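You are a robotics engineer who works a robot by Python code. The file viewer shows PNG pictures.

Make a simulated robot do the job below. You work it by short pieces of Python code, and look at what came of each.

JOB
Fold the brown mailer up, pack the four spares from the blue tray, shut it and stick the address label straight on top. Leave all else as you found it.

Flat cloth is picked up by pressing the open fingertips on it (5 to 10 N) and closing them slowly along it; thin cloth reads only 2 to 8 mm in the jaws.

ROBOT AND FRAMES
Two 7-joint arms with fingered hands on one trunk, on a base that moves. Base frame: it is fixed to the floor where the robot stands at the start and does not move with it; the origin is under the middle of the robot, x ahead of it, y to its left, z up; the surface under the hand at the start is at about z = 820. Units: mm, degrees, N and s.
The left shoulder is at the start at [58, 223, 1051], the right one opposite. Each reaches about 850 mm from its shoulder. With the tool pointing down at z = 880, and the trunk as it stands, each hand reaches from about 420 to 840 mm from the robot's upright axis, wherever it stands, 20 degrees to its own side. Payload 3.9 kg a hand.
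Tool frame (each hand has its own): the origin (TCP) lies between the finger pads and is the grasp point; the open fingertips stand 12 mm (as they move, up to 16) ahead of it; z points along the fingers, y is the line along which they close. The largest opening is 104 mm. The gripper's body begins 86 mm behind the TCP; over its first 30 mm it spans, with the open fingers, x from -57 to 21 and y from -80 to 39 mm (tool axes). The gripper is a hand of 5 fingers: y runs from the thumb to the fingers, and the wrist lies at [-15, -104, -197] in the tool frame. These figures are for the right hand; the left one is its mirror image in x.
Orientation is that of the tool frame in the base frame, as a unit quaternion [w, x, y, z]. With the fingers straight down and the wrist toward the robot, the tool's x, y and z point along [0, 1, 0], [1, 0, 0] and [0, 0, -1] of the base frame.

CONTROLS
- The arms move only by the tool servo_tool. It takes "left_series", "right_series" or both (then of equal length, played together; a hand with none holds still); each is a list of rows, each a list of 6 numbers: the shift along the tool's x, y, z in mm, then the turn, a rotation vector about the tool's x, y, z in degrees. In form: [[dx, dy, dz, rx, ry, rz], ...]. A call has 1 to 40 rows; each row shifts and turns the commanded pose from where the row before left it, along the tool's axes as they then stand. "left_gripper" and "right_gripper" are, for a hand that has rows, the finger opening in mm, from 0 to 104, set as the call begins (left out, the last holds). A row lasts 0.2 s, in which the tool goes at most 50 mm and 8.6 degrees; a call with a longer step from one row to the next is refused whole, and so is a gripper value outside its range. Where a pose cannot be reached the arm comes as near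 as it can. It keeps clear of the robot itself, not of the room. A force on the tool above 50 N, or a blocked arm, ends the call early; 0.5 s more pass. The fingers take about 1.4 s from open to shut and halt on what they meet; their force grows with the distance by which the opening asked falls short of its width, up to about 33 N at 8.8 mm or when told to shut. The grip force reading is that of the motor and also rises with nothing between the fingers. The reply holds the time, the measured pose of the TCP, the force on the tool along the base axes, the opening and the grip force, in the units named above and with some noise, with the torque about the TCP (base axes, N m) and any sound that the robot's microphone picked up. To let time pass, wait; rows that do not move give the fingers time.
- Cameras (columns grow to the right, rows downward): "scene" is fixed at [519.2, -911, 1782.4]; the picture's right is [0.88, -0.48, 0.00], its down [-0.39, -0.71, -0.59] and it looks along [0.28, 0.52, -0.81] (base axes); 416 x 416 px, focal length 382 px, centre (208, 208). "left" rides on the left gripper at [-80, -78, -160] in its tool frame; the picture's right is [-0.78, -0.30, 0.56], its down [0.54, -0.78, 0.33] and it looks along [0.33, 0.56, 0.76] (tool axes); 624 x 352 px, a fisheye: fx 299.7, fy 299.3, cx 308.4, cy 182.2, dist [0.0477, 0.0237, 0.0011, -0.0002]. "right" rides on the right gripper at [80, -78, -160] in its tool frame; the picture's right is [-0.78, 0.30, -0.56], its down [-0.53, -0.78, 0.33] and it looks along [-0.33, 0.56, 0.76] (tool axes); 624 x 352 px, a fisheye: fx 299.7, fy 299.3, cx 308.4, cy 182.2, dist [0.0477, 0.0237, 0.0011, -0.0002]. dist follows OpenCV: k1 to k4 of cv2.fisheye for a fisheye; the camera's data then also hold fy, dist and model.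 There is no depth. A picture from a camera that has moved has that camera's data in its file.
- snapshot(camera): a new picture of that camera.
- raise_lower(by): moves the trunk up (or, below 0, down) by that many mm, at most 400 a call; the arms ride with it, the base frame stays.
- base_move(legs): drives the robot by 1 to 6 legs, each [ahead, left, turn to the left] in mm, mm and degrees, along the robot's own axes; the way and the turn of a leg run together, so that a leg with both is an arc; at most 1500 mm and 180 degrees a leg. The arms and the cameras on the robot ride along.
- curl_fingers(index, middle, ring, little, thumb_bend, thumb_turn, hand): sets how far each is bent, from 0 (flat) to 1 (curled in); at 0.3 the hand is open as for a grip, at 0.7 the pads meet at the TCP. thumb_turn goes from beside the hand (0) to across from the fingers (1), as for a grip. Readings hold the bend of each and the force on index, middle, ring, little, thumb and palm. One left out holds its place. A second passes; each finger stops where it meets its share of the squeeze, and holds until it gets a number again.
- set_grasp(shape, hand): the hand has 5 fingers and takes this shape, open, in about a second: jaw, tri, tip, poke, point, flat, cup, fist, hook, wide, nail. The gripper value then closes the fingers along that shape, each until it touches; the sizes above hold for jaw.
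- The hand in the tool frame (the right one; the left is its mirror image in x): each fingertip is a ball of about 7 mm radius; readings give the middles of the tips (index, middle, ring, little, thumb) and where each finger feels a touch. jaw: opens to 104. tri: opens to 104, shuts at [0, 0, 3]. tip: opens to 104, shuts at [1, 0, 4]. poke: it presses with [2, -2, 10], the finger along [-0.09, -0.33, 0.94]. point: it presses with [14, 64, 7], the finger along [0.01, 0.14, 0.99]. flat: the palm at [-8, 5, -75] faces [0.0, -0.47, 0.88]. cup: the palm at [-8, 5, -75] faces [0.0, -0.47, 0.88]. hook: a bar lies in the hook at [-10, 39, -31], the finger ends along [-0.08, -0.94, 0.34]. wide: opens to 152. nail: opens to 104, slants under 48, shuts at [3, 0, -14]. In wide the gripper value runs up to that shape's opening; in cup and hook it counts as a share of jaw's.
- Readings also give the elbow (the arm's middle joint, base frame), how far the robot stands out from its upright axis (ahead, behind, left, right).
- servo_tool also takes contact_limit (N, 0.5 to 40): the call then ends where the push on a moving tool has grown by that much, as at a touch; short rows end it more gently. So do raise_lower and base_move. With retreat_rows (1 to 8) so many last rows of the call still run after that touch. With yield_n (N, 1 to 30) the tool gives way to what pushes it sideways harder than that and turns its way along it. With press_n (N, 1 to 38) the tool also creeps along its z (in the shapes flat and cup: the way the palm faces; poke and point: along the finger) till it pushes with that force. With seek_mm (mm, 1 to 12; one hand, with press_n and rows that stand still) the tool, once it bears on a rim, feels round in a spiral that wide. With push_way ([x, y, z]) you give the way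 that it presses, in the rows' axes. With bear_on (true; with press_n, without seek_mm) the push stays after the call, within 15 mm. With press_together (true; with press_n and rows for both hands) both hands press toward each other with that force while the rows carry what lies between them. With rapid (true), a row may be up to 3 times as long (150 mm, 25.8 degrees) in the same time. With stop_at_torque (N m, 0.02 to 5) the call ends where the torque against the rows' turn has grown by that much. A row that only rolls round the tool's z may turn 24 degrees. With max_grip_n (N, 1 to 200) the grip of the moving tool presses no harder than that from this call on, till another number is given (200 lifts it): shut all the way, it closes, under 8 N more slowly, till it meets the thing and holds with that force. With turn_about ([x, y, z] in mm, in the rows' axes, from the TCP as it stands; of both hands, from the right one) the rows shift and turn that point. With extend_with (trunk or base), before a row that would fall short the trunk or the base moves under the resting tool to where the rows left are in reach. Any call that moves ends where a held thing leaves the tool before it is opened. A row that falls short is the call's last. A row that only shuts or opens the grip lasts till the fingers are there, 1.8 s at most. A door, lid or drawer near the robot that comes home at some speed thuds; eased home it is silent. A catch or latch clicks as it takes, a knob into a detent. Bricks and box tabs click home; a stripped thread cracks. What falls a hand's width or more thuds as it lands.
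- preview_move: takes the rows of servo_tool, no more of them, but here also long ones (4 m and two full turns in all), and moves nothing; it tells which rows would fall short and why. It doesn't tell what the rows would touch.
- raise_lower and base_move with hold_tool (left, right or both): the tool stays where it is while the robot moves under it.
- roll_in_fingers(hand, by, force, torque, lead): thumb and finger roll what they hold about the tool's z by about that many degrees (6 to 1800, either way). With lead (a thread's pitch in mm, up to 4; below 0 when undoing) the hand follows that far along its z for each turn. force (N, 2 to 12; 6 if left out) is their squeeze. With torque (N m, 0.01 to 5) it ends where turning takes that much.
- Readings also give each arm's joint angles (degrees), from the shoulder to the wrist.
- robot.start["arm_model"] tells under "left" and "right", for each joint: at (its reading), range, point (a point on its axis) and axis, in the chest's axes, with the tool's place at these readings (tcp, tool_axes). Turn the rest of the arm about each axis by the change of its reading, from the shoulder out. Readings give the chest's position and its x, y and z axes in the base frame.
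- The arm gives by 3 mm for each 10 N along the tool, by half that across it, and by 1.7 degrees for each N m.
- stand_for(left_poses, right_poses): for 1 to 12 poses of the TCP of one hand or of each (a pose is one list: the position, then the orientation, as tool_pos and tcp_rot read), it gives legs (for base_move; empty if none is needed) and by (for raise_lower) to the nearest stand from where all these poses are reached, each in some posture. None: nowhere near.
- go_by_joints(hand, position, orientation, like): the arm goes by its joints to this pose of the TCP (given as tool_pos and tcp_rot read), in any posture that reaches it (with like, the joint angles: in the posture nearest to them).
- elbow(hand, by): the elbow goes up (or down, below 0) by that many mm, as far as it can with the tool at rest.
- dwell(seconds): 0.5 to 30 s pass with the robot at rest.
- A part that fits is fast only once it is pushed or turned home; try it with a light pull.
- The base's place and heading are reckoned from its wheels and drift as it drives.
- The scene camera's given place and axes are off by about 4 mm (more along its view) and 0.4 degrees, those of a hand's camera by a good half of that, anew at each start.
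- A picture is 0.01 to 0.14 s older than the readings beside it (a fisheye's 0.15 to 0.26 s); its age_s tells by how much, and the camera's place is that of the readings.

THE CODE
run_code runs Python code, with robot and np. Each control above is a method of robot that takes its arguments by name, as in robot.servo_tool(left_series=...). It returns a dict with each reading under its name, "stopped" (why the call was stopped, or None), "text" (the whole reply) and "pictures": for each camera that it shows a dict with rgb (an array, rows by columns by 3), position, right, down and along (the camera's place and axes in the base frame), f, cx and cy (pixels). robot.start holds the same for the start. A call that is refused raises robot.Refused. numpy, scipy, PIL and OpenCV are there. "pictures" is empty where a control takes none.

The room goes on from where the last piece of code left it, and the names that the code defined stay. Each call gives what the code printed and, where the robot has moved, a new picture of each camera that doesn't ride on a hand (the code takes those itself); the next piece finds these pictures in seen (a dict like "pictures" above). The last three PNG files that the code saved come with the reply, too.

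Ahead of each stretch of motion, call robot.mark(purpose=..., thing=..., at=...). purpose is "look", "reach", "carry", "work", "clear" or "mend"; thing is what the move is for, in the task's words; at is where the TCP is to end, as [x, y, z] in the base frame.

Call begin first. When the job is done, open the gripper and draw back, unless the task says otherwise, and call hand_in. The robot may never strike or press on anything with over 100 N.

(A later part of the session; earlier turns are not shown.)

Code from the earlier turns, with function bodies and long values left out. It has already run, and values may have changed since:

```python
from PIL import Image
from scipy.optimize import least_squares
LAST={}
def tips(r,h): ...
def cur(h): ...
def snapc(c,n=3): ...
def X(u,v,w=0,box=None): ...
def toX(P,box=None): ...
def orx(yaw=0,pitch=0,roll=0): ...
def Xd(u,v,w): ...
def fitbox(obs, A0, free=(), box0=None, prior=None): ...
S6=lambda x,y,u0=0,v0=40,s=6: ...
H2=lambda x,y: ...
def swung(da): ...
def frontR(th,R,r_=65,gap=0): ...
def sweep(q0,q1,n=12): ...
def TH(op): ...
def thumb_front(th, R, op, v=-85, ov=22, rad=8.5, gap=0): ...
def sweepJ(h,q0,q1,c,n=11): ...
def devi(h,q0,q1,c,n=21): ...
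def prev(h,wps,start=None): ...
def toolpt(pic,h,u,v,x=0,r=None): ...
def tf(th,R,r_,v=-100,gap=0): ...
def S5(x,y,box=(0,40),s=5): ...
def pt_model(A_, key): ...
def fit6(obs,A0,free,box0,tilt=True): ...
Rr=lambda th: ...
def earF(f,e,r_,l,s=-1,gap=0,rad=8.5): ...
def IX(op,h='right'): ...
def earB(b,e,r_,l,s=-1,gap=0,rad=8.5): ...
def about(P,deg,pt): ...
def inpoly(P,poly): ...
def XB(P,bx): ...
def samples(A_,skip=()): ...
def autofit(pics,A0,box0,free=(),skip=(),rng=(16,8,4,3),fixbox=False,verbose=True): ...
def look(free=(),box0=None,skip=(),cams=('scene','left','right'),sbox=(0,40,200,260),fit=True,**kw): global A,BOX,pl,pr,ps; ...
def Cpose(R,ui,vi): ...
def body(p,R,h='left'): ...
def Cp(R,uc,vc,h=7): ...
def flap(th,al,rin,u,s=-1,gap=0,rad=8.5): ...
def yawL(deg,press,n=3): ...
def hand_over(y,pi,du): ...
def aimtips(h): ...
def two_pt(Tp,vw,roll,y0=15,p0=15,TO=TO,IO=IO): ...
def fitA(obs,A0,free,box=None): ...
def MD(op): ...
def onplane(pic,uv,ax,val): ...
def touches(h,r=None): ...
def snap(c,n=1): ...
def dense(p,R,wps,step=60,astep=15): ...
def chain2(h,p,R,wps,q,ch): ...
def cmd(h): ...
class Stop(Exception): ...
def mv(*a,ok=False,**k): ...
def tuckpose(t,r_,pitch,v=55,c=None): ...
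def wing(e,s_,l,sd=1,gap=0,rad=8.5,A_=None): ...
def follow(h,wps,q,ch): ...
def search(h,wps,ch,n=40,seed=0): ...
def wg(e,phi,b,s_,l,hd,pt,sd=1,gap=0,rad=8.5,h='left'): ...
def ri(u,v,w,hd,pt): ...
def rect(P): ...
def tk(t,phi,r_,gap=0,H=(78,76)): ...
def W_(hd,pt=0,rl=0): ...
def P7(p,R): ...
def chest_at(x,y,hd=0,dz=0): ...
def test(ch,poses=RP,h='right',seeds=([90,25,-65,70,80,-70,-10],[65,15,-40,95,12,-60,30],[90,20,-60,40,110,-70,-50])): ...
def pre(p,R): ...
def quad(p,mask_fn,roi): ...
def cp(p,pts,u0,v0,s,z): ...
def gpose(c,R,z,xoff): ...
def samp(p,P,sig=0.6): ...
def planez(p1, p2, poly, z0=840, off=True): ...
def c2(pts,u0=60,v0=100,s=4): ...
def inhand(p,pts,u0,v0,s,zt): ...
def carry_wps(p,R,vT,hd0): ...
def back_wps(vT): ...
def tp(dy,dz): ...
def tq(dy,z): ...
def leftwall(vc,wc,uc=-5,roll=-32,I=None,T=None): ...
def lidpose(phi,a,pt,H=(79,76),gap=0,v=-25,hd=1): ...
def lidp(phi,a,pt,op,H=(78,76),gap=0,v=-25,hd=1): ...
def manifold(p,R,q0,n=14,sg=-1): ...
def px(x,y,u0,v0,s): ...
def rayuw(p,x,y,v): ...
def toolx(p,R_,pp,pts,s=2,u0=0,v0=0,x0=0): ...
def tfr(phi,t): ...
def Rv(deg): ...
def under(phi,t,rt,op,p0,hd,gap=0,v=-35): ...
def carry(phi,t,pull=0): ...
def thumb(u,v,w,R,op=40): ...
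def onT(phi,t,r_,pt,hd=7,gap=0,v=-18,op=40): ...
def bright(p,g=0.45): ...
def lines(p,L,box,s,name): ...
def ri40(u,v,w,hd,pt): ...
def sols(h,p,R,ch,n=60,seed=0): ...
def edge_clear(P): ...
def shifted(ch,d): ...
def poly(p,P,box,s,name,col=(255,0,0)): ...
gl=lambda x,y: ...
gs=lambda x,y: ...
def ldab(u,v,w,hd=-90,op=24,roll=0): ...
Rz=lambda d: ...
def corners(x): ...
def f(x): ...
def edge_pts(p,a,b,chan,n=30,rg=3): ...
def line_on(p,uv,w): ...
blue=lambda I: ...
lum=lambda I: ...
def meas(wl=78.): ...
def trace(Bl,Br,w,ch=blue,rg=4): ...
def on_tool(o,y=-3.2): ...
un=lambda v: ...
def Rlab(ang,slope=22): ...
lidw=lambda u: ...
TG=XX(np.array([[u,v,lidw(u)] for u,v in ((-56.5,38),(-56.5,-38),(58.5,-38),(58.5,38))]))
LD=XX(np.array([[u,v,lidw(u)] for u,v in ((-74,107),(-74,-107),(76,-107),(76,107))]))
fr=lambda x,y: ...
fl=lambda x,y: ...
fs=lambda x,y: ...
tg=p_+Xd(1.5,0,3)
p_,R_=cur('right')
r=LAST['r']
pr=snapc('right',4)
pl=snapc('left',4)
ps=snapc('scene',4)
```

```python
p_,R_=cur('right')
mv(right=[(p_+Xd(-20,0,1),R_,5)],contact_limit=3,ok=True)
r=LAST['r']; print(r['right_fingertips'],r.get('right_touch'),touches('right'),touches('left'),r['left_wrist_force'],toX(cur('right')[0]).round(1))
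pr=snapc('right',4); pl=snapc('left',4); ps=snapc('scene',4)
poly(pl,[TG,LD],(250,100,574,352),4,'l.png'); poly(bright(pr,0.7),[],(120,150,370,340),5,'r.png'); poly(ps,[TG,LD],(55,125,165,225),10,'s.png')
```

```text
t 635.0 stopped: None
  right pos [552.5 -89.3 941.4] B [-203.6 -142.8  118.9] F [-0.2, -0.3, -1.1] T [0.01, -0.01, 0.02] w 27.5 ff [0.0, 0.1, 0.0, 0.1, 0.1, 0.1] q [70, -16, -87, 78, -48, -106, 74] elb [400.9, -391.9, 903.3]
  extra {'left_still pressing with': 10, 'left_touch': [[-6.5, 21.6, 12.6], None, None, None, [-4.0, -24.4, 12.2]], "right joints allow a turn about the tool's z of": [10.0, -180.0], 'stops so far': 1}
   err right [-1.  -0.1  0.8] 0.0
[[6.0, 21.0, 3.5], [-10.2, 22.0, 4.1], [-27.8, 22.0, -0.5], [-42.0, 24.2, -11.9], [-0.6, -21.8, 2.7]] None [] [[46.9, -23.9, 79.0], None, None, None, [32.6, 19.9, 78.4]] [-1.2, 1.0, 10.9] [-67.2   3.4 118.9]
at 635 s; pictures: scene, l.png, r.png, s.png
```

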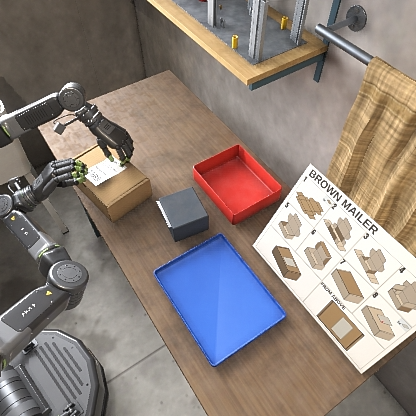

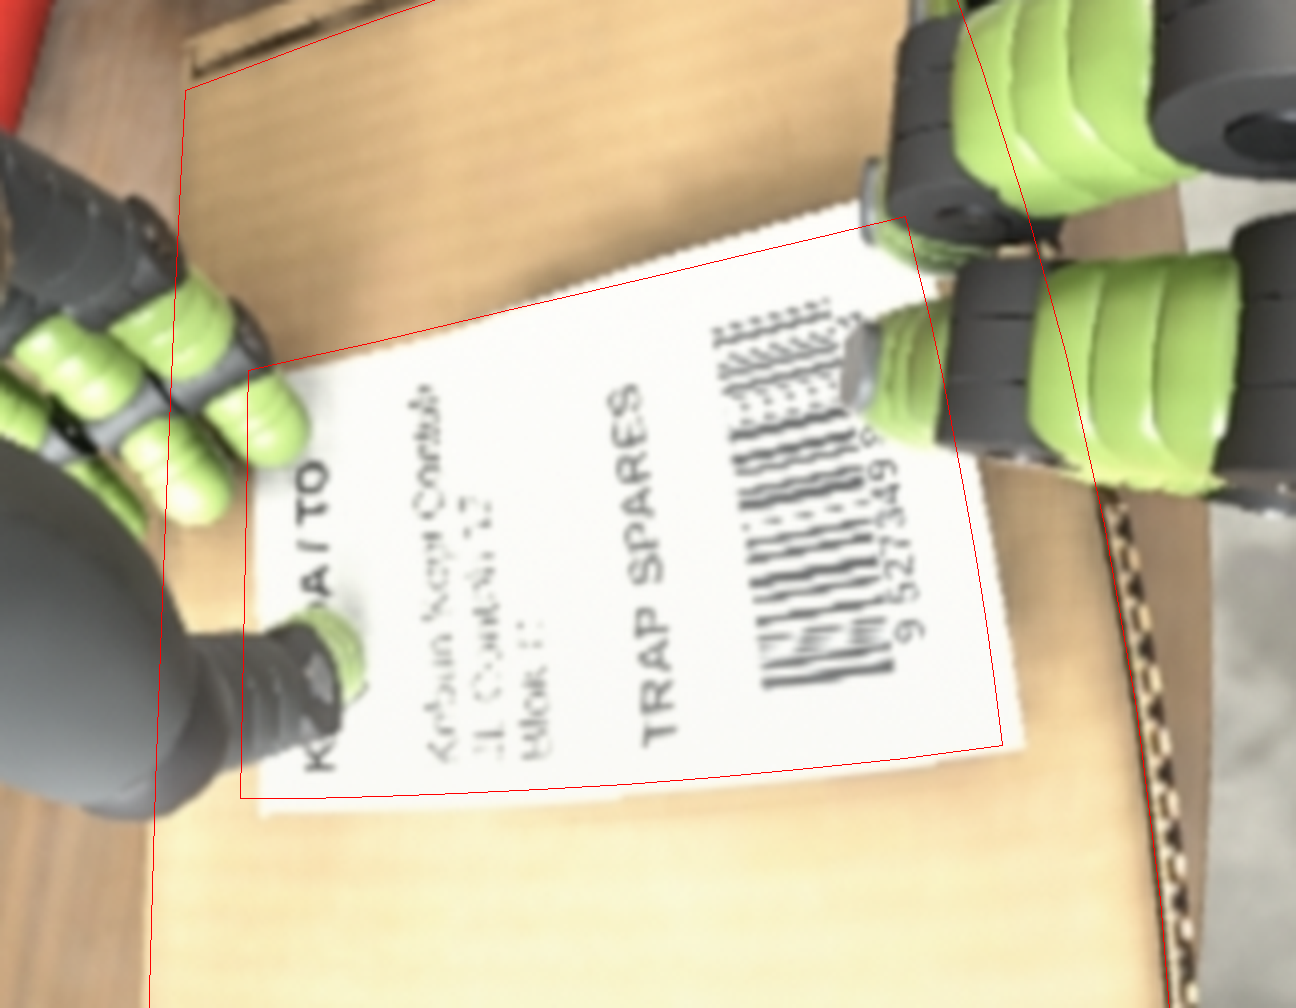

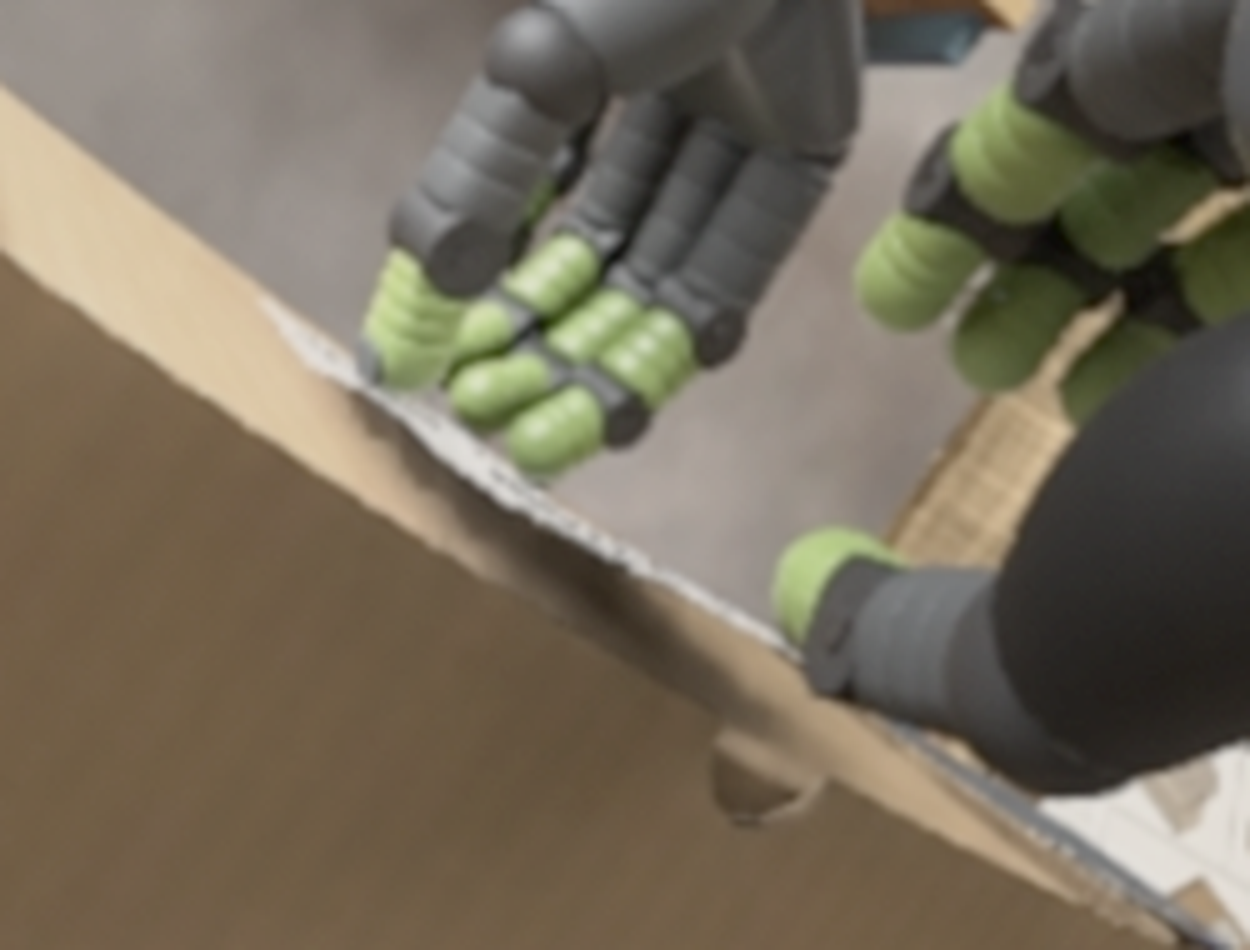

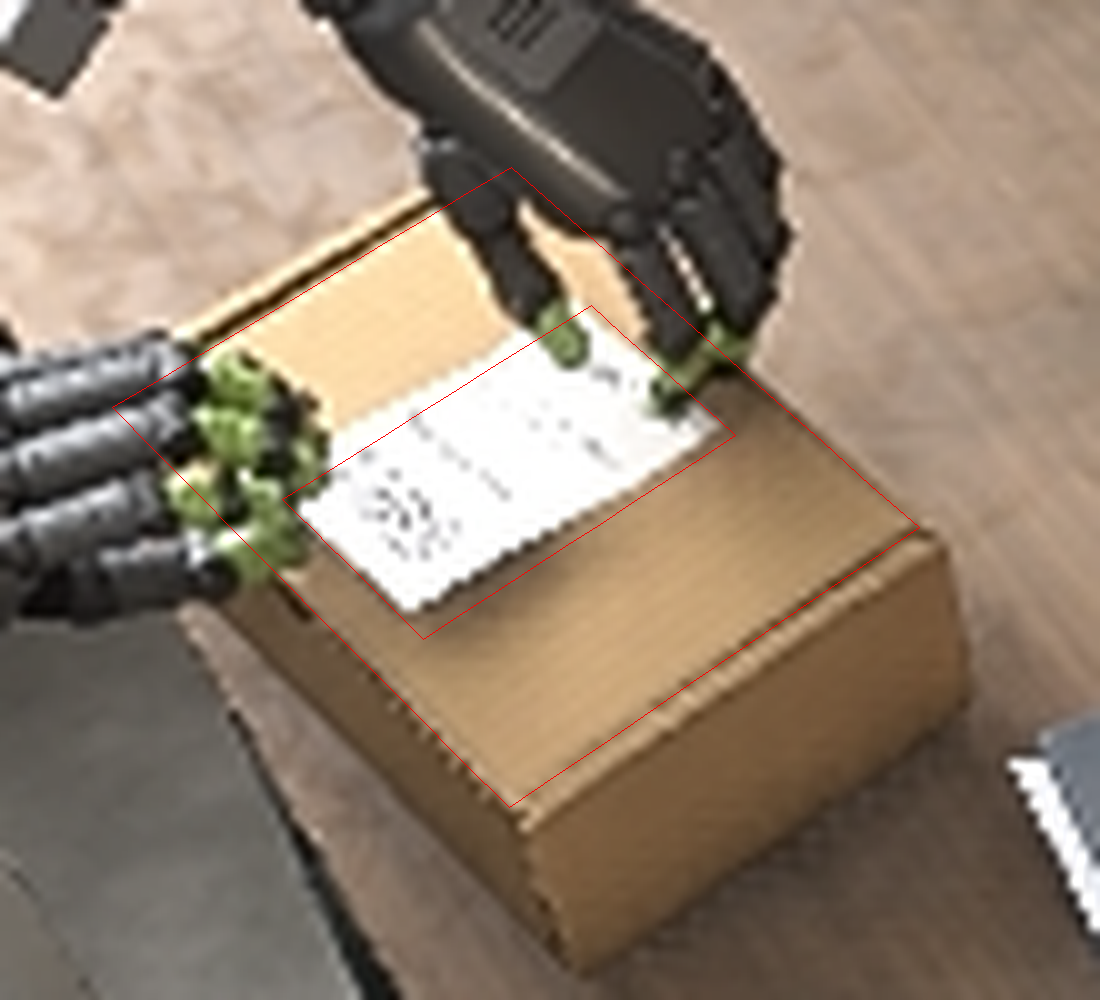

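```python
p_,R_=cur('right')
SR=[(p_+Xd(-30,-8,8),R_),(np.array([500,-190,965.]),W_(8,58)),(np.array([505,-330,985.]),W_(14,45))]
prev('right',SR)
def dabs(cs,v=2,up=94,dn=81.5,first=None):
    S=[]
    for c in cs:
        dw=(c-42)*0.02
        S+=[ldab(c,v,up+dw,-78),ldab(c,v,dn+dw,-78)+(2,),ldab(c,v,dn+dw,-78)+(3,),ldab(c,v,up-2+dw,-78)]
    return S
SL=[ldab(42,0,92,-78)+(2,)]+dabs([20,-2])[:-1]
robot.mark(purpose='work',thing='address label, pressed down',at=SL[-1][0].round().tolist())
mv(left=SL,right=SR,start={'left':cmd('left')},ok=True)
r=LAST['r']; print(toX(tips(r,'left')).round(1).tolist(),touches('left'))
pl=snapc('left',4); ps=snapc('scene',4)
poly(pl,[TG,LD],(150,60,574,352),3,'l.png'); poly(ps,[TG,LD],(55,125,165,225),10,'s.png')
```

```text
right hand would fall short: row 3 (row 3: joint 4 at its end (1 is at the shoulder); short by 23.0 mm and 2.0 degrees; the last pose is in reach with the trunk moved by 50.0 mm; with extend_with the robot looks for a place from which the rows are in reach)
right fingertips at the last pose, as now bent (base frame): [[521.0, -319.0, 996.0], [525.0, -335.0, 996.0], [527.0, -352.0, 999.0], [523.0, -367.0, 1009.0], [492.0, -332.0, 966.0]]
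cmd offset left [ 0.5  1.6 -6.2 -0.1 -0.7 -0.9]
t 637.1 stopped: None
  left pos [639.5 -67.8 911.4] B [-115.1 -129.1   88.9] F [-0.5, 0.8, 8.6] T [0.07, 0.09, -0.04] w 24.9 ff [0.0, 0.8, 0.1, 0.0, 7.1, 0.0] q [93, 30, -64, 62, 98, -76, -38] elb [299.2, 79.7, 1024.8]
  right pos [ 504.6 -308.1  982.6] B [-270.7 -356.5  160.1] F [0.0, -0.4, 0.3] T [0.02, -0.02, 0.01] w 27.5 ff [0.0, 0.1, 0.1, 0.0, 0.0, 0.0] q [53, 11, -55, 144, -29, -109, 42] elb [400.2, -556.3, 824.9]
  extra {'left_touch': [None, [14.7, 16.6, 12.0], None, None, [-4.0, -23.3, 11.7]], 'right hand out of reach, approached as far as the arm can': 'row 8 (row 8: joint 4 at its end (1 is at the shoulder); short by 20.0 mm and 2.0 degrees)', "left joints allow a turn about the tool's z of": [40.0, -170.0], "right joints allow a turn about the tool's z of": [50.0, 0.0], 'stops so far': 1}
   err left [21.1  4.   4.8] 0.8
   err right [-0.4 21.9 -2.4] 1.8
[[23.4, -18.7, 85.6], [40.1, -12.7, 85.8], [55.1, -5.7, 88.8], [69.7, -2.8, 101.0], [14.9, 20.5, 85.7]] [None, [42.3, -8.6, 77.2], None, None, [10.0, 21.4, 76.7]]
at 637 s; pictures: scene, l.png, s.png
```

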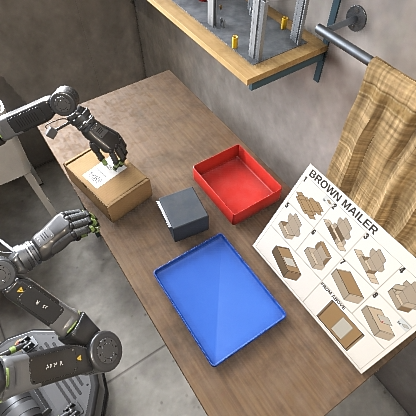

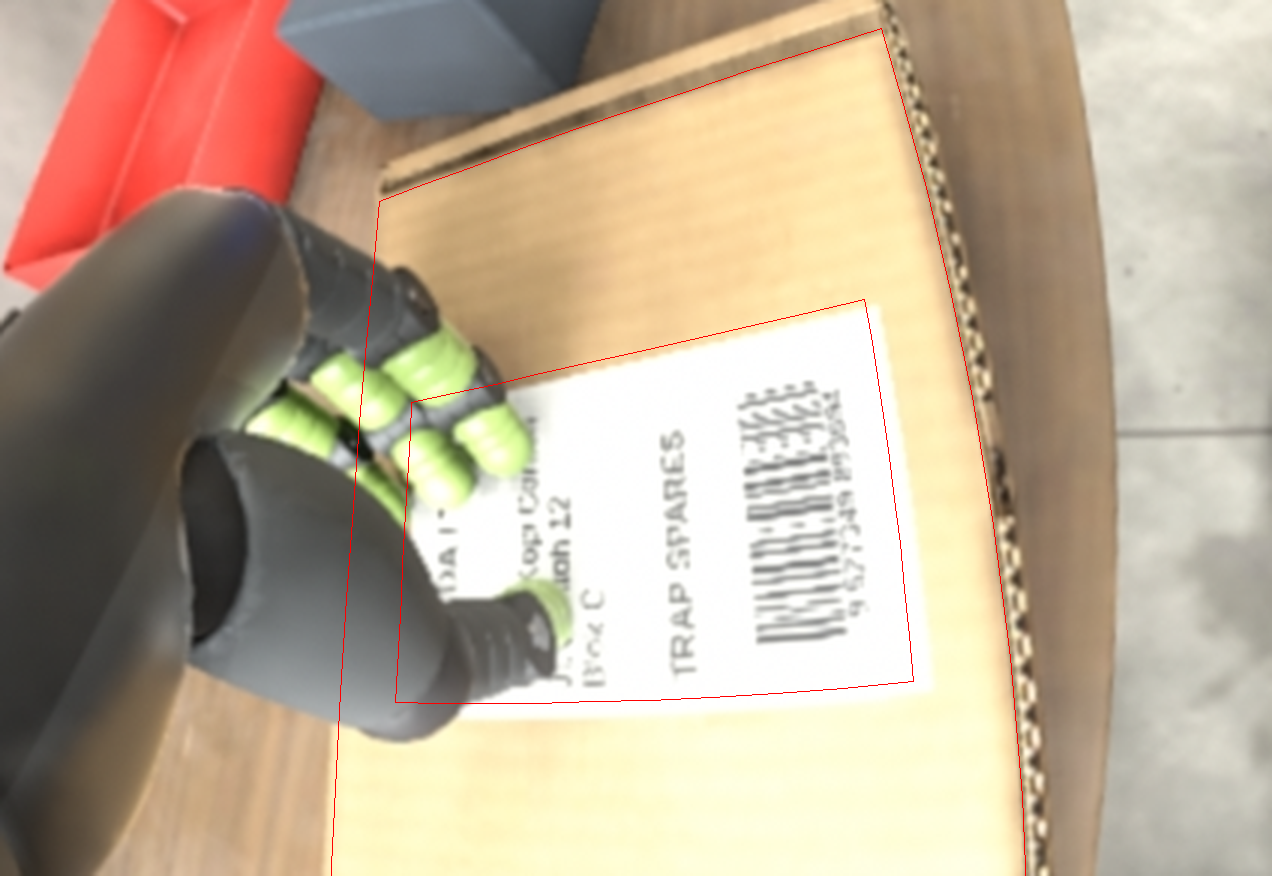

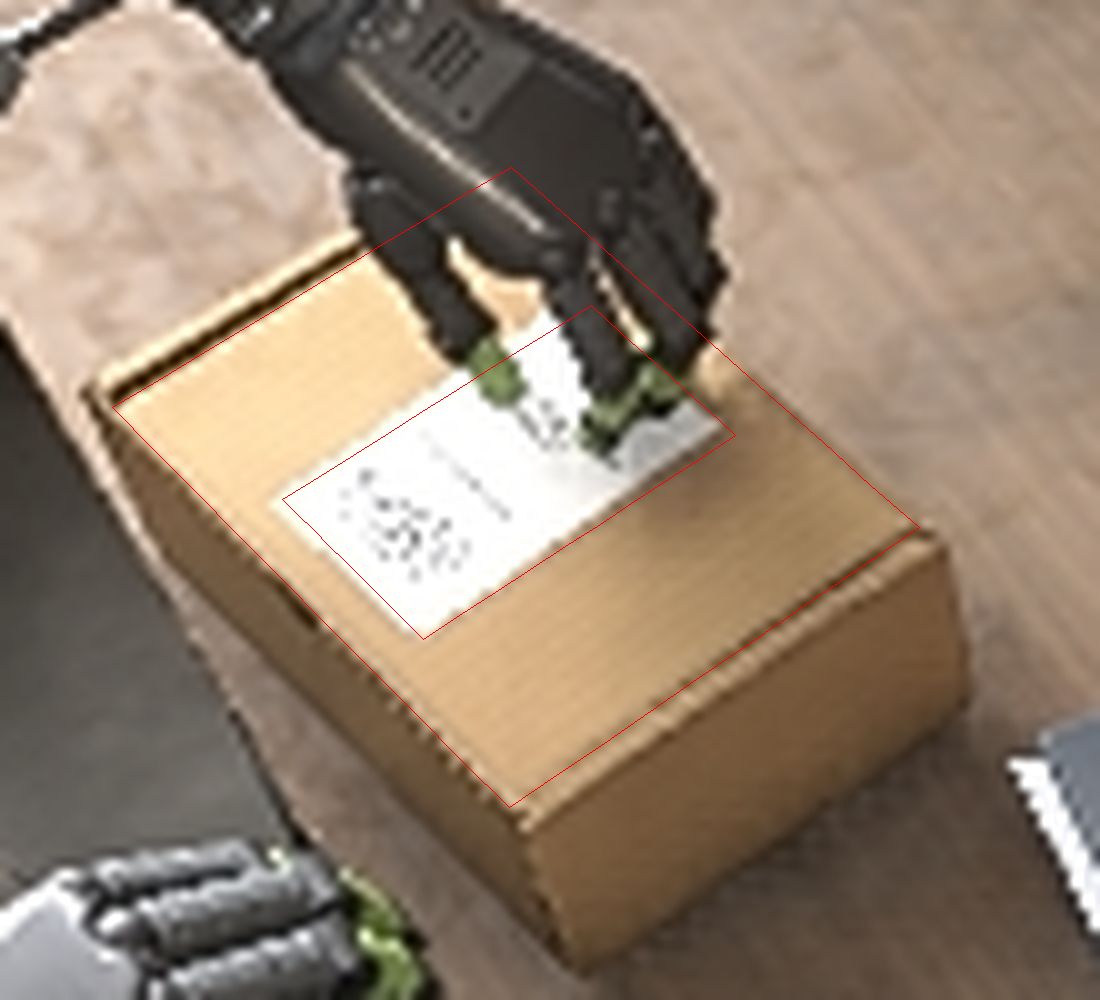

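```python
def ldab(u,v,w,hd=-90,op=24,roll=0,tz=4.1):
    I=np.array([-6.3,op/2+7.3,4.]); Tt=np.array([0,-(op/2+7.5),tz])
    def f(x):
        R=orx(x[0],x[1],roll); d=R@(I-Tt); return [d@Xd(np.sin(np.radians(-hd)),np.cos(np.radians(-hd)),0),d[2]]
    x=least_squares(f,[hd,0.]).x; R=orx(x[0],x[1],roll)
    return (X(u,v,w)-R@((I+Tt)/2),R)
SL=[ldab(19,2,91,-78)]+dabs([-2],up=93,dn=80)[:-1]
prev('left',SL)
robot.mark(purpose='work',thing='address label, pressed down',at=ldab(-43,2,84,-78)[0].round().tolist())
mv(left=SL,start={'left':cmd('left')},ok=True)
r=LAST['r']; print(toX(tips(r,'left')).round(1).tolist(),touches('left'))
SL=[ldab(-2,2,90,-78)]+dabs([-28,-46],up=93,dn=80)[:-1]
mv(left=SL,start={'left':cmd('left')},ok=True)
r=LAST['r']; print(toX(tips(r,'left')).round(1).tolist(),touches('left'))
pl=snapc('left',4); ps=snapc('scene',4); pr=snapc('right',4)
poly(pl,[TG,LD],(150,60,574,352),3,'l.png'); poly(ps,[TG,LD],(55,125,165,225),10,'s.png'); poly(pr,[],(0,0,400,352),3,'r.png')
```

```text
every row is in reach
left fingertips at the last pose, as now bent (base frame): [[625.0, -90.0, 897.0], [640.0, -80.0, 897.0], [652.0, -70.0, 901.0], [666.0, -64.0, 913.0], [607.0, -55.0, 899.0]]
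cmd offset left [ 0.6  0.6 -4.7  0.9 -0.   0.2]
t 639.1 stopped: None
  left pos [617.5 -72.3 911.5] B [-137.4 -131.7   89. ] F [-0.9, 0.0, 9.0] T [0.15, 0.06, 0.01] w 24.7 ff [0.0, 2.8, 0.0, 0.0, 6.2, 0.1] q [92, 33, -64, 69, 97, -77, -34] elb [284.8, 93.7, 1018.6]
  extra {'left_mean force': [-1.19, 0.52, 8.89], 'left_touch': [None, [14.0, 15.9, 11.0], None, None, [-4.2, -25.0, 12.3]], 'right_mean force': [-0.08, 0.31, -0.05], "left joints allow a turn about the tool's z of": [50.0, -180.0], 'stops so far': 1}
   err left [-1.  -0.4  5.8] 0.7
[[0.7, -17.3, 85.5], [16.3, -10.9, 86.8], [32.5, -4.8, 88.4], [47.4, -2.2, 100.5], [-7.3, 22.0, 86.2]] [None, [18.7, -7.0, 77.9], None, None, [-13.1, 24.6, 76.6]]
cmd offset left [ 0.7  0.9 -5.8  0.8 -0.8  0.3]
t 642.2 stopped: None
  left pos [576.4 -84.5 908.4] B [-179.4 -140.2   85.9] F [0.4, -0.5, 6.0] T [-0.03, -0.07, -0.03] w 25.2 ff [0.1, 4.2, 0.0, 0.0, 1.7, 0.0] q [90, 39, -64, 83, 98, -76, -28] elb [258.8, 117.3, 1014.2]
  extra {'left_mean force': [0.82, -0.82, 5.77], 'left_touch': [None, [15.0, 16.1, 11.2], None, None, [-4.3, -23.0, 11.6]], 'right_mean force': [0.21, -0.24, -0.02], "left joints allow a turn about the tool's z of": [70.0, -200.0], 'stops so far': 1}
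   err left [ 0.4 -1.2  3.6] 1.3
[[-42.4, -18.4, 82.4], [-26.6, -12.0, 83.4], [-10.4, -6.2, 85.1], [4.6, -3.7, 97.0], [-49.6, 20.0, 83.0]] [None, [-23.4, -8.1, 74.5], None, None, [-55.2, 21.7, 74.3]]
at 642 s; pictures: scene, l.png, s.png, r.png
```

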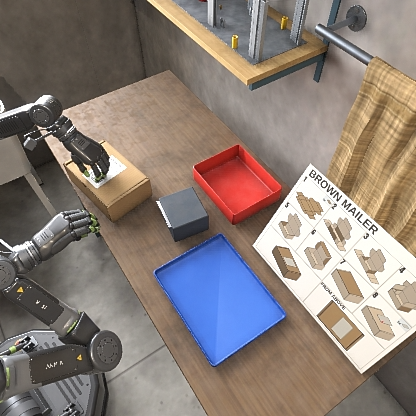

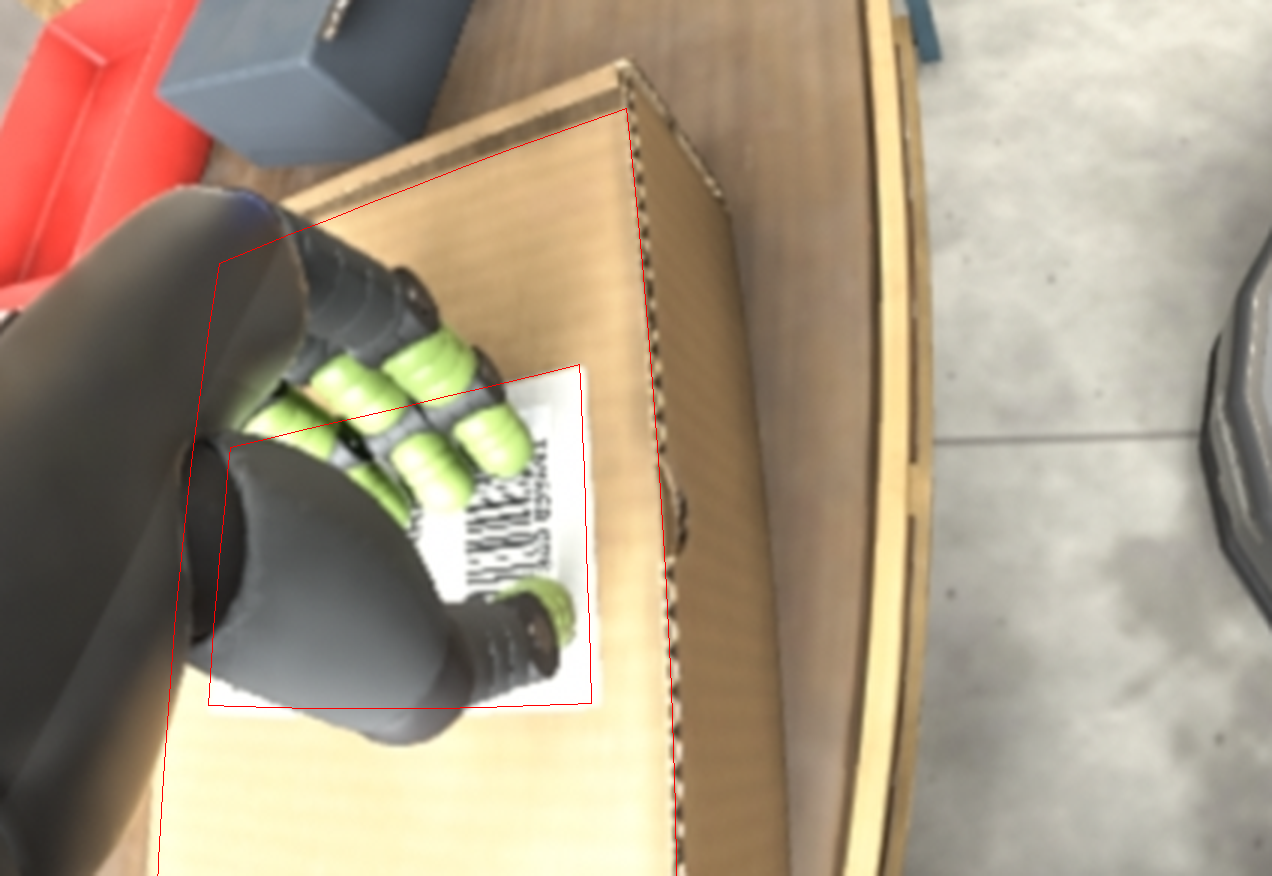

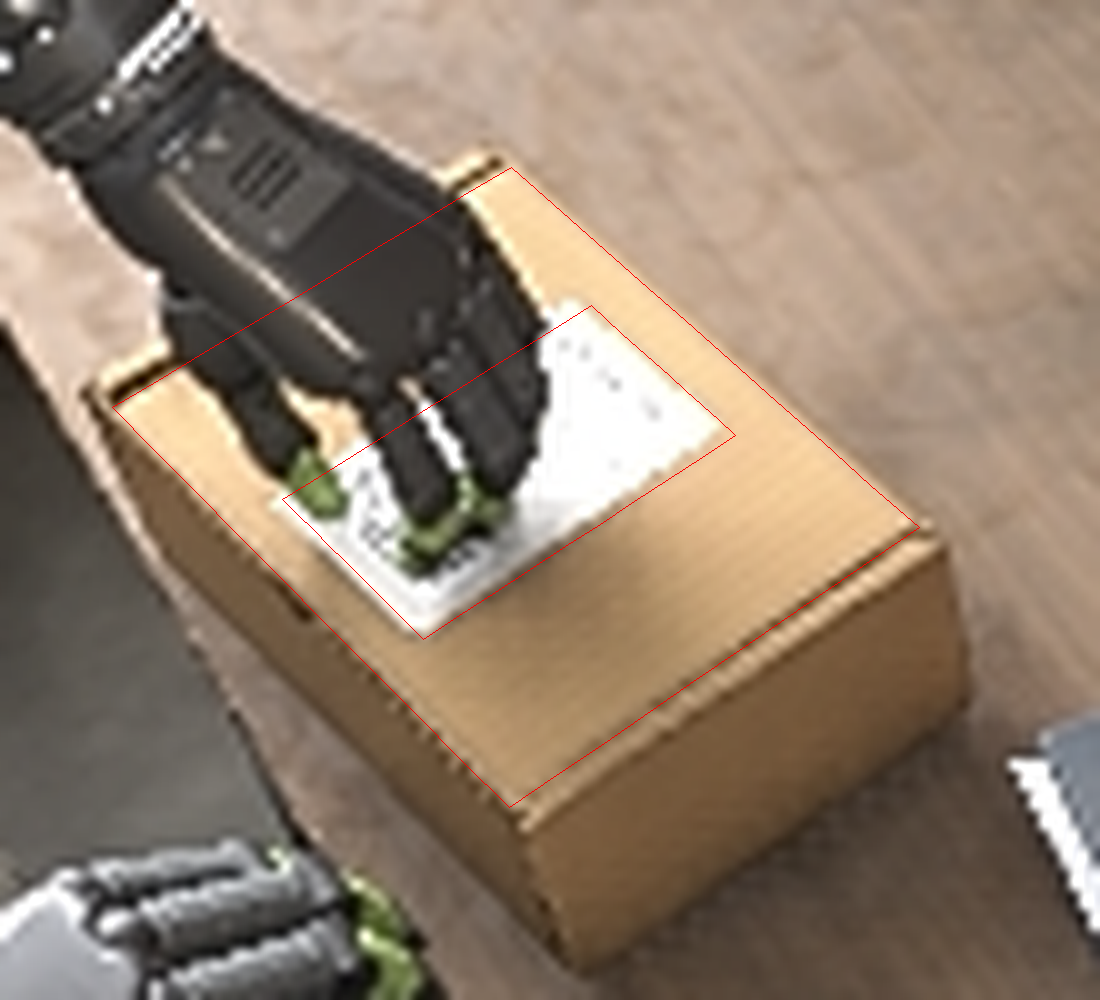

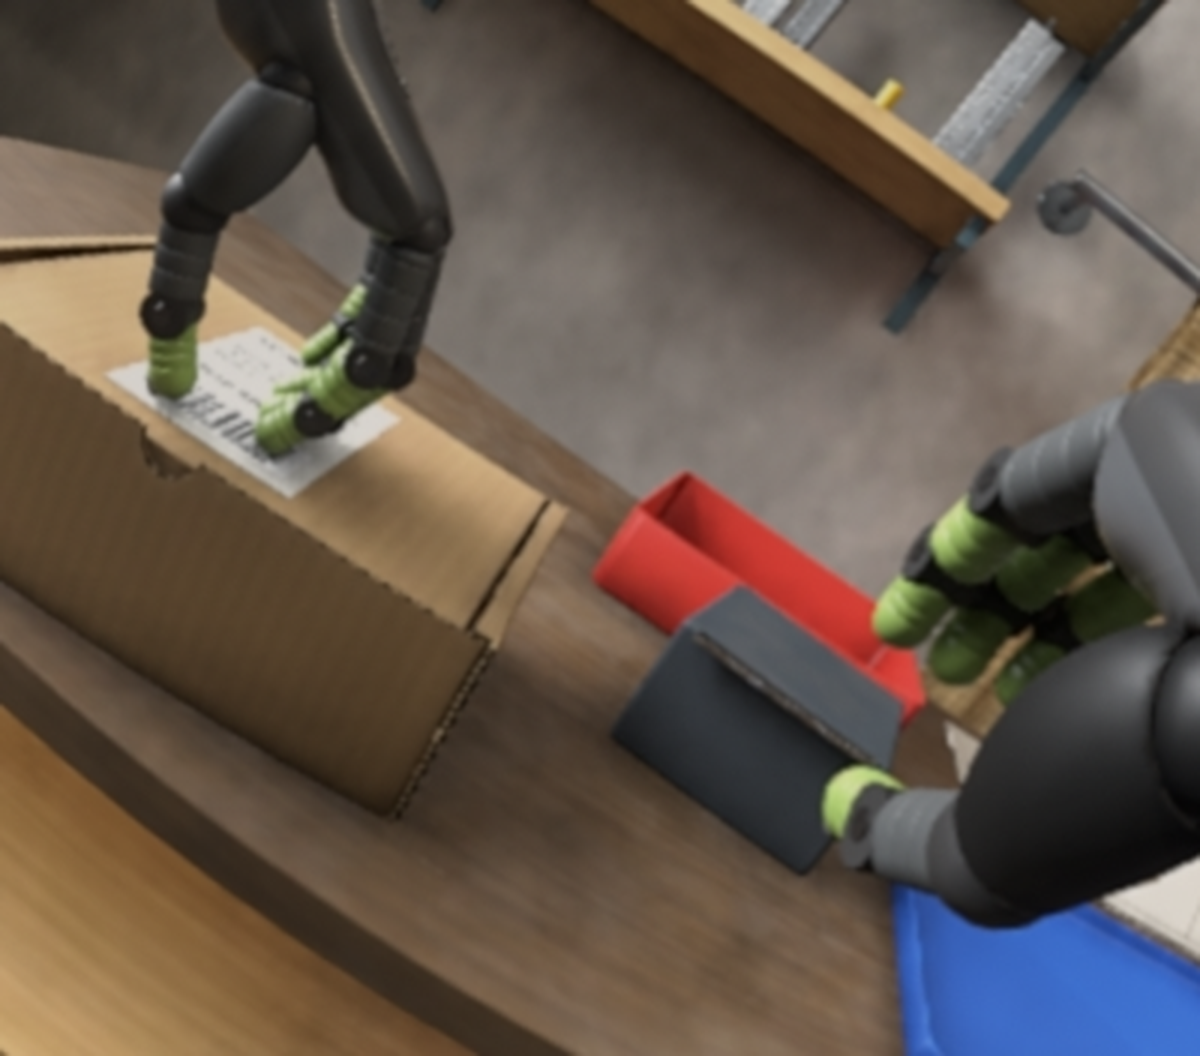

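```python
def dab(c,v,dn,roll=3,tz=4.5):
    P=lambda w:ldab(c,v,w,-78,roll=roll,tz=tz)
    return [P(dn+13),P(dn)+(2,),P(dn)+(3,),P(dn+11)]
SL=[ldab(-46,1,75.5,-78,roll=2,tz=3.2)+(2,),ldab(-46,1,75.5,-78,roll=2,tz=3.2)+(2,),ldab(-46,1,87,-78,roll=2)]+dab(-49,-7,75.8)+dab(-14,-7,78)+dab(25,-7,80)[:-1]
robot.mark(purpose='work',thing='address label, pressed down',at=SL[-1][0].round().tolist())
mv(left=SL,start={'left':cmd('left')},ok=True)
r=LAST['r']; print(toX(tips(r,'left')).round(1).tolist(),touches('left'))
pl=snapc('left',4); ps=snapc('scene',4); pr=snapc('right',4)
poly(pl,[TG,LD],(150,60,574,352),3,'l.png'); poly(ps,[TG,LD],(55,125,165,225),10,'s.png'); poly(pr,[],(0,40,220,290),5,'r.png')
```

```text
cmd offset left [-0.3  1.2 -2.6  0.5 -0.4  0.3]
t 647.7 stopped: None
  left pos [646.3 -75.6 911.9] B [-109.  -137.5   89.4] F [0.8, 0.1, 7.9] T [-0.17, -0.07, 0.02] w 26.5 ff [8.0, 0.3, 0.1, 0.0, 0.0, 0.0] q [93, 28, -64, 63, 95, -76, -38] elb [304.8, 73.6, 1030.4]
  extra {'left_mean force': [0.84, 0.13, 8.93], 'left_touch': [[-9.8, 19.0, 11.6], [7.4, 17.1, 11.8], None, None, None], 'right_mean force': [0.31, 0.05, 0.17], "left joints allow a turn about the tool's z of": [30.0, -170.0], 'stops so far': 1}
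   err left [-0.4 -1.9  5. ] 0.8
[[28.1, -26.6, 84.9], [44.1, -21.6, 86.0], [59.5, -15.5, 90.2], [73.8, -13.2, 103.0], [19.1, 11.4, 87.6]] [[25.1, -28.9, 77.5], [40.4, -20.9, 78.0], None, None, None]
at 648 s; pictures: scene, l.png, s.png, r.png
```

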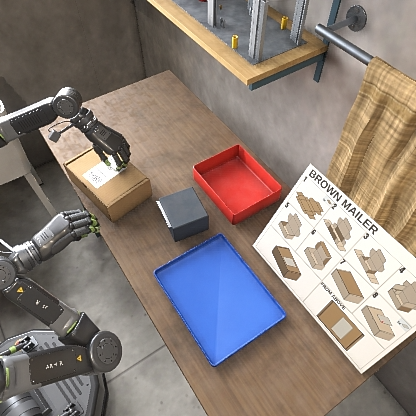

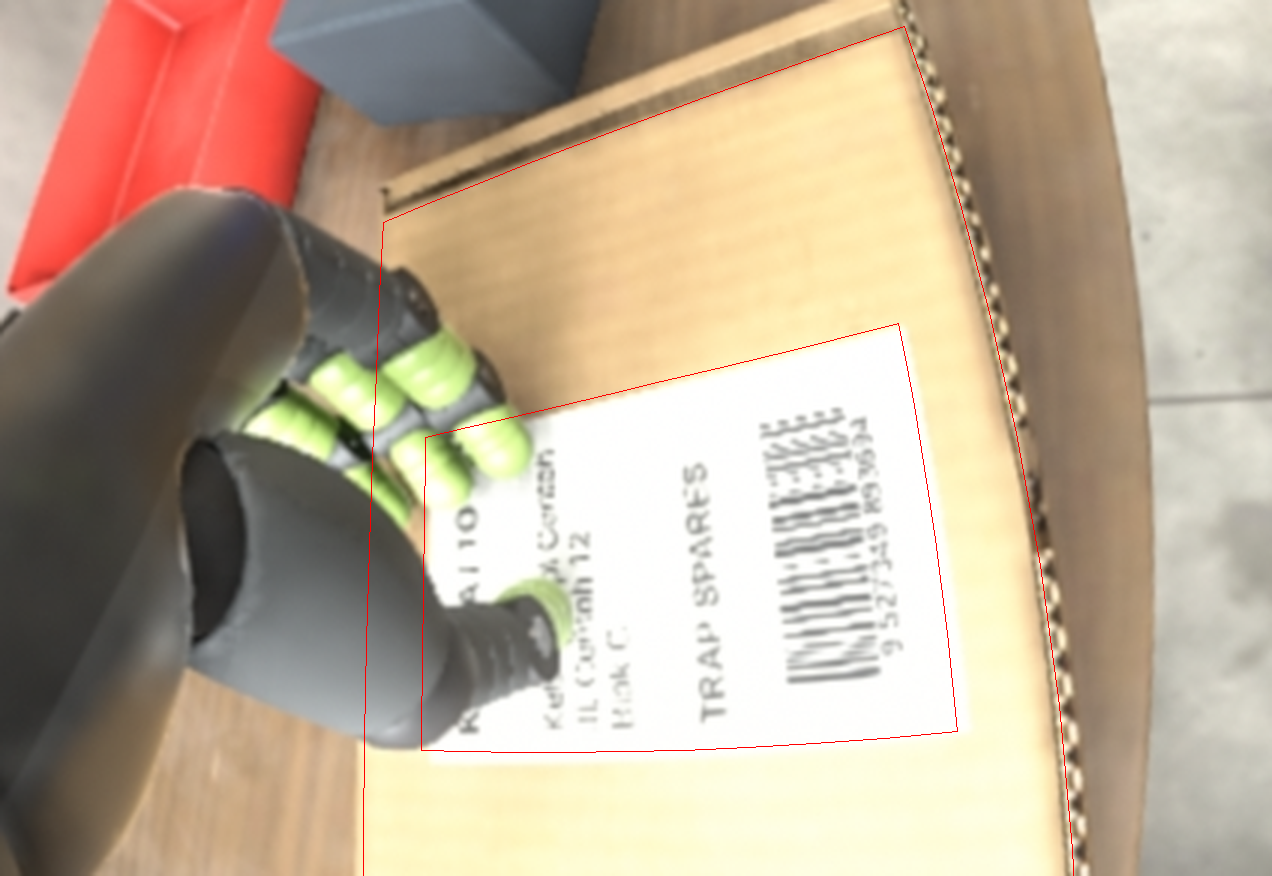

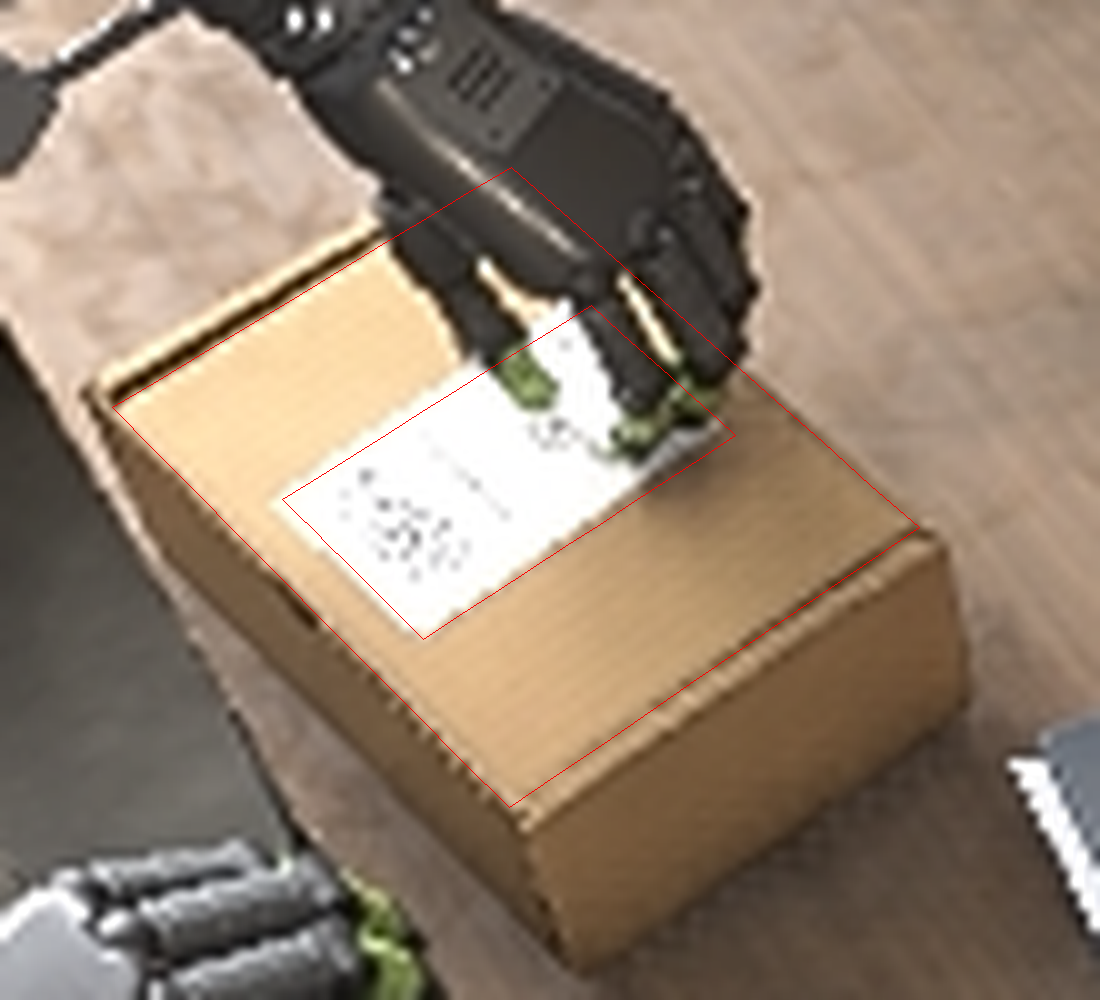

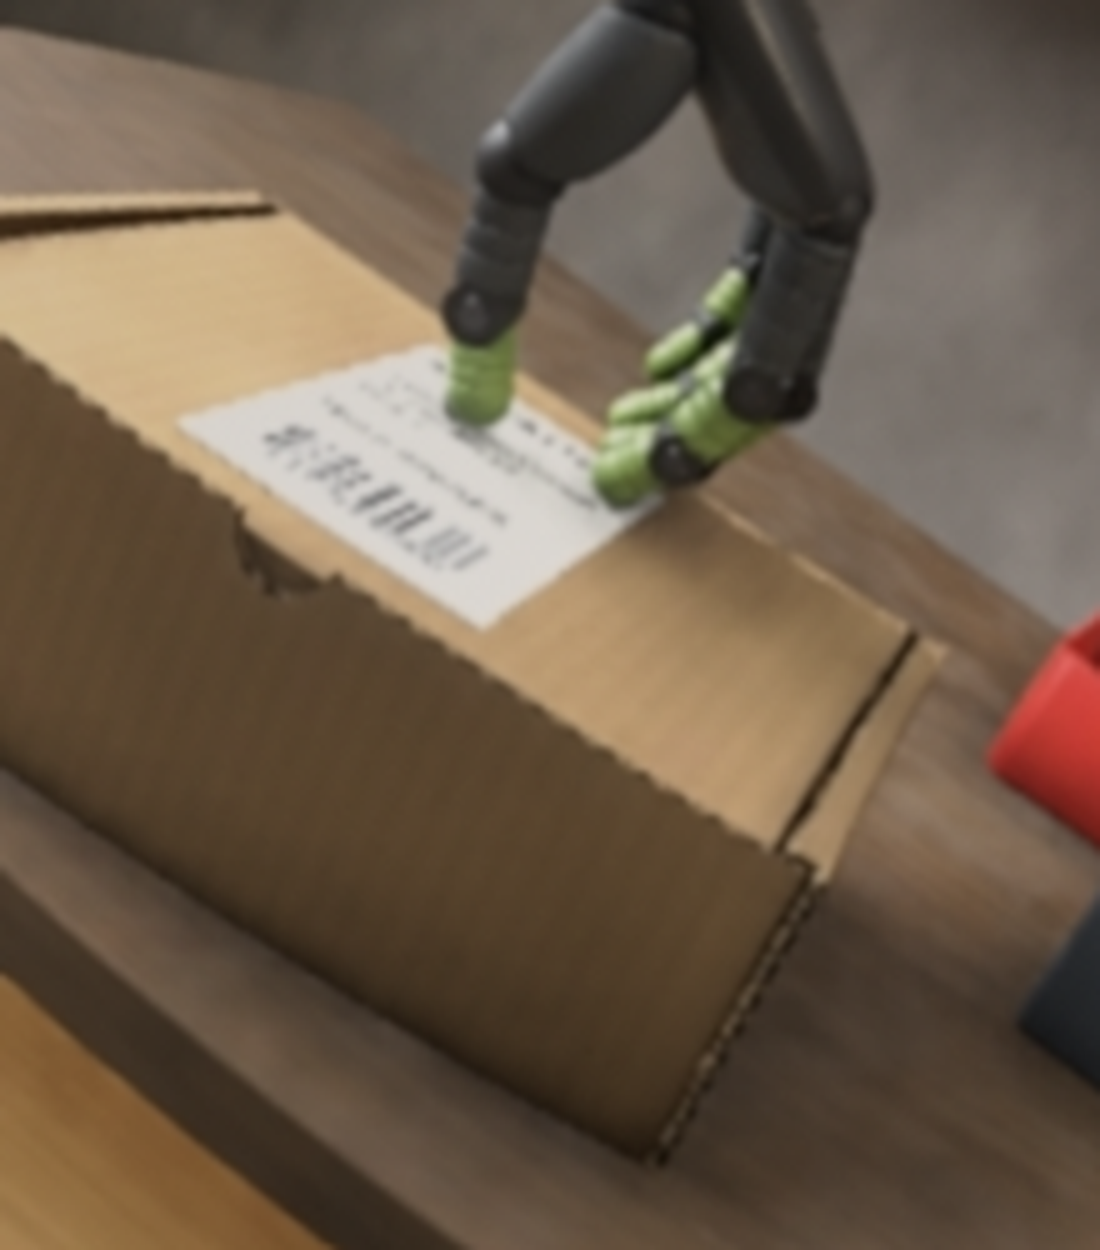

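```python
pr0=snapc('right',8); ps0=snapc('scene',8)
p_,R_=cur('left'); pc,Rc=cmd('left')
mv(left=[(pc+Xd(0,0,2.5),Rc),(pc+Xd(4.5,0,2.7),Rc,3)],start={'left':(pc,Rc)},ok=True)
r=LAST['r']; print(toX(tips(r,'left')).round(1).tolist(),touches('left'))
pr=snapc('right',8); ps=snapc('scene',8)
d=np.clip(128+3*(pr['rgb'].astype(int)-pr0['rgb']),0,255).astype(np.uint8)
Image.fromarray(d).crop((0,40,220,290)).resize((1100,1250),Image.LANCZOS).save('r.png')
d=np.clip(128+3*(ps['rgb'].astype(int)-ps0['rgb']),0,255).astype(np.uint8)
Image.fromarray(d).crop((55,125,165,225)).resize((1100,1000),Image.LANCZOS).save('s.png')
```

```text
cmd offset left [ 0.5  1.9 -5.4  0.2  0.1 -0.3]
t 648.9 stopped: None
  left pos [650.6 -74.5 912.9] B [-104.6 -136.8   90.4] F [-2.3, -1.1, 5.7] T [-0.08, 0.0, -0.02] w 23.3 ff [3.8, 0.0, 0.0, 0.1, 1.7, 0.0] q [93, 27, -64, 60, 95, -76, -39] elb [307.8, 72.8, 1031.0]
  extra {'left_touch': [[-10.2, 19.4, 12.3], None, None, None, [-4.8, -23.1, 12.4]], "left joints allow a turn about the tool's z of": [30.0, -170.0], 'stops so far': 1}
   err left [-0.6 -2.   3.7] 0.4
[[32.5, -27.9, 85.9], [48.5, -21.7, 86.9], [63.9, -15.7, 91.0], [78.3, -13.4, 103.7], [23.8, 10.8, 88.4]] [[29.2, -29.4, 77.7], None, None, None, [19.0, 12.2, 77.9]]
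at 649 s; pictures: scene, r.png, s.png
```

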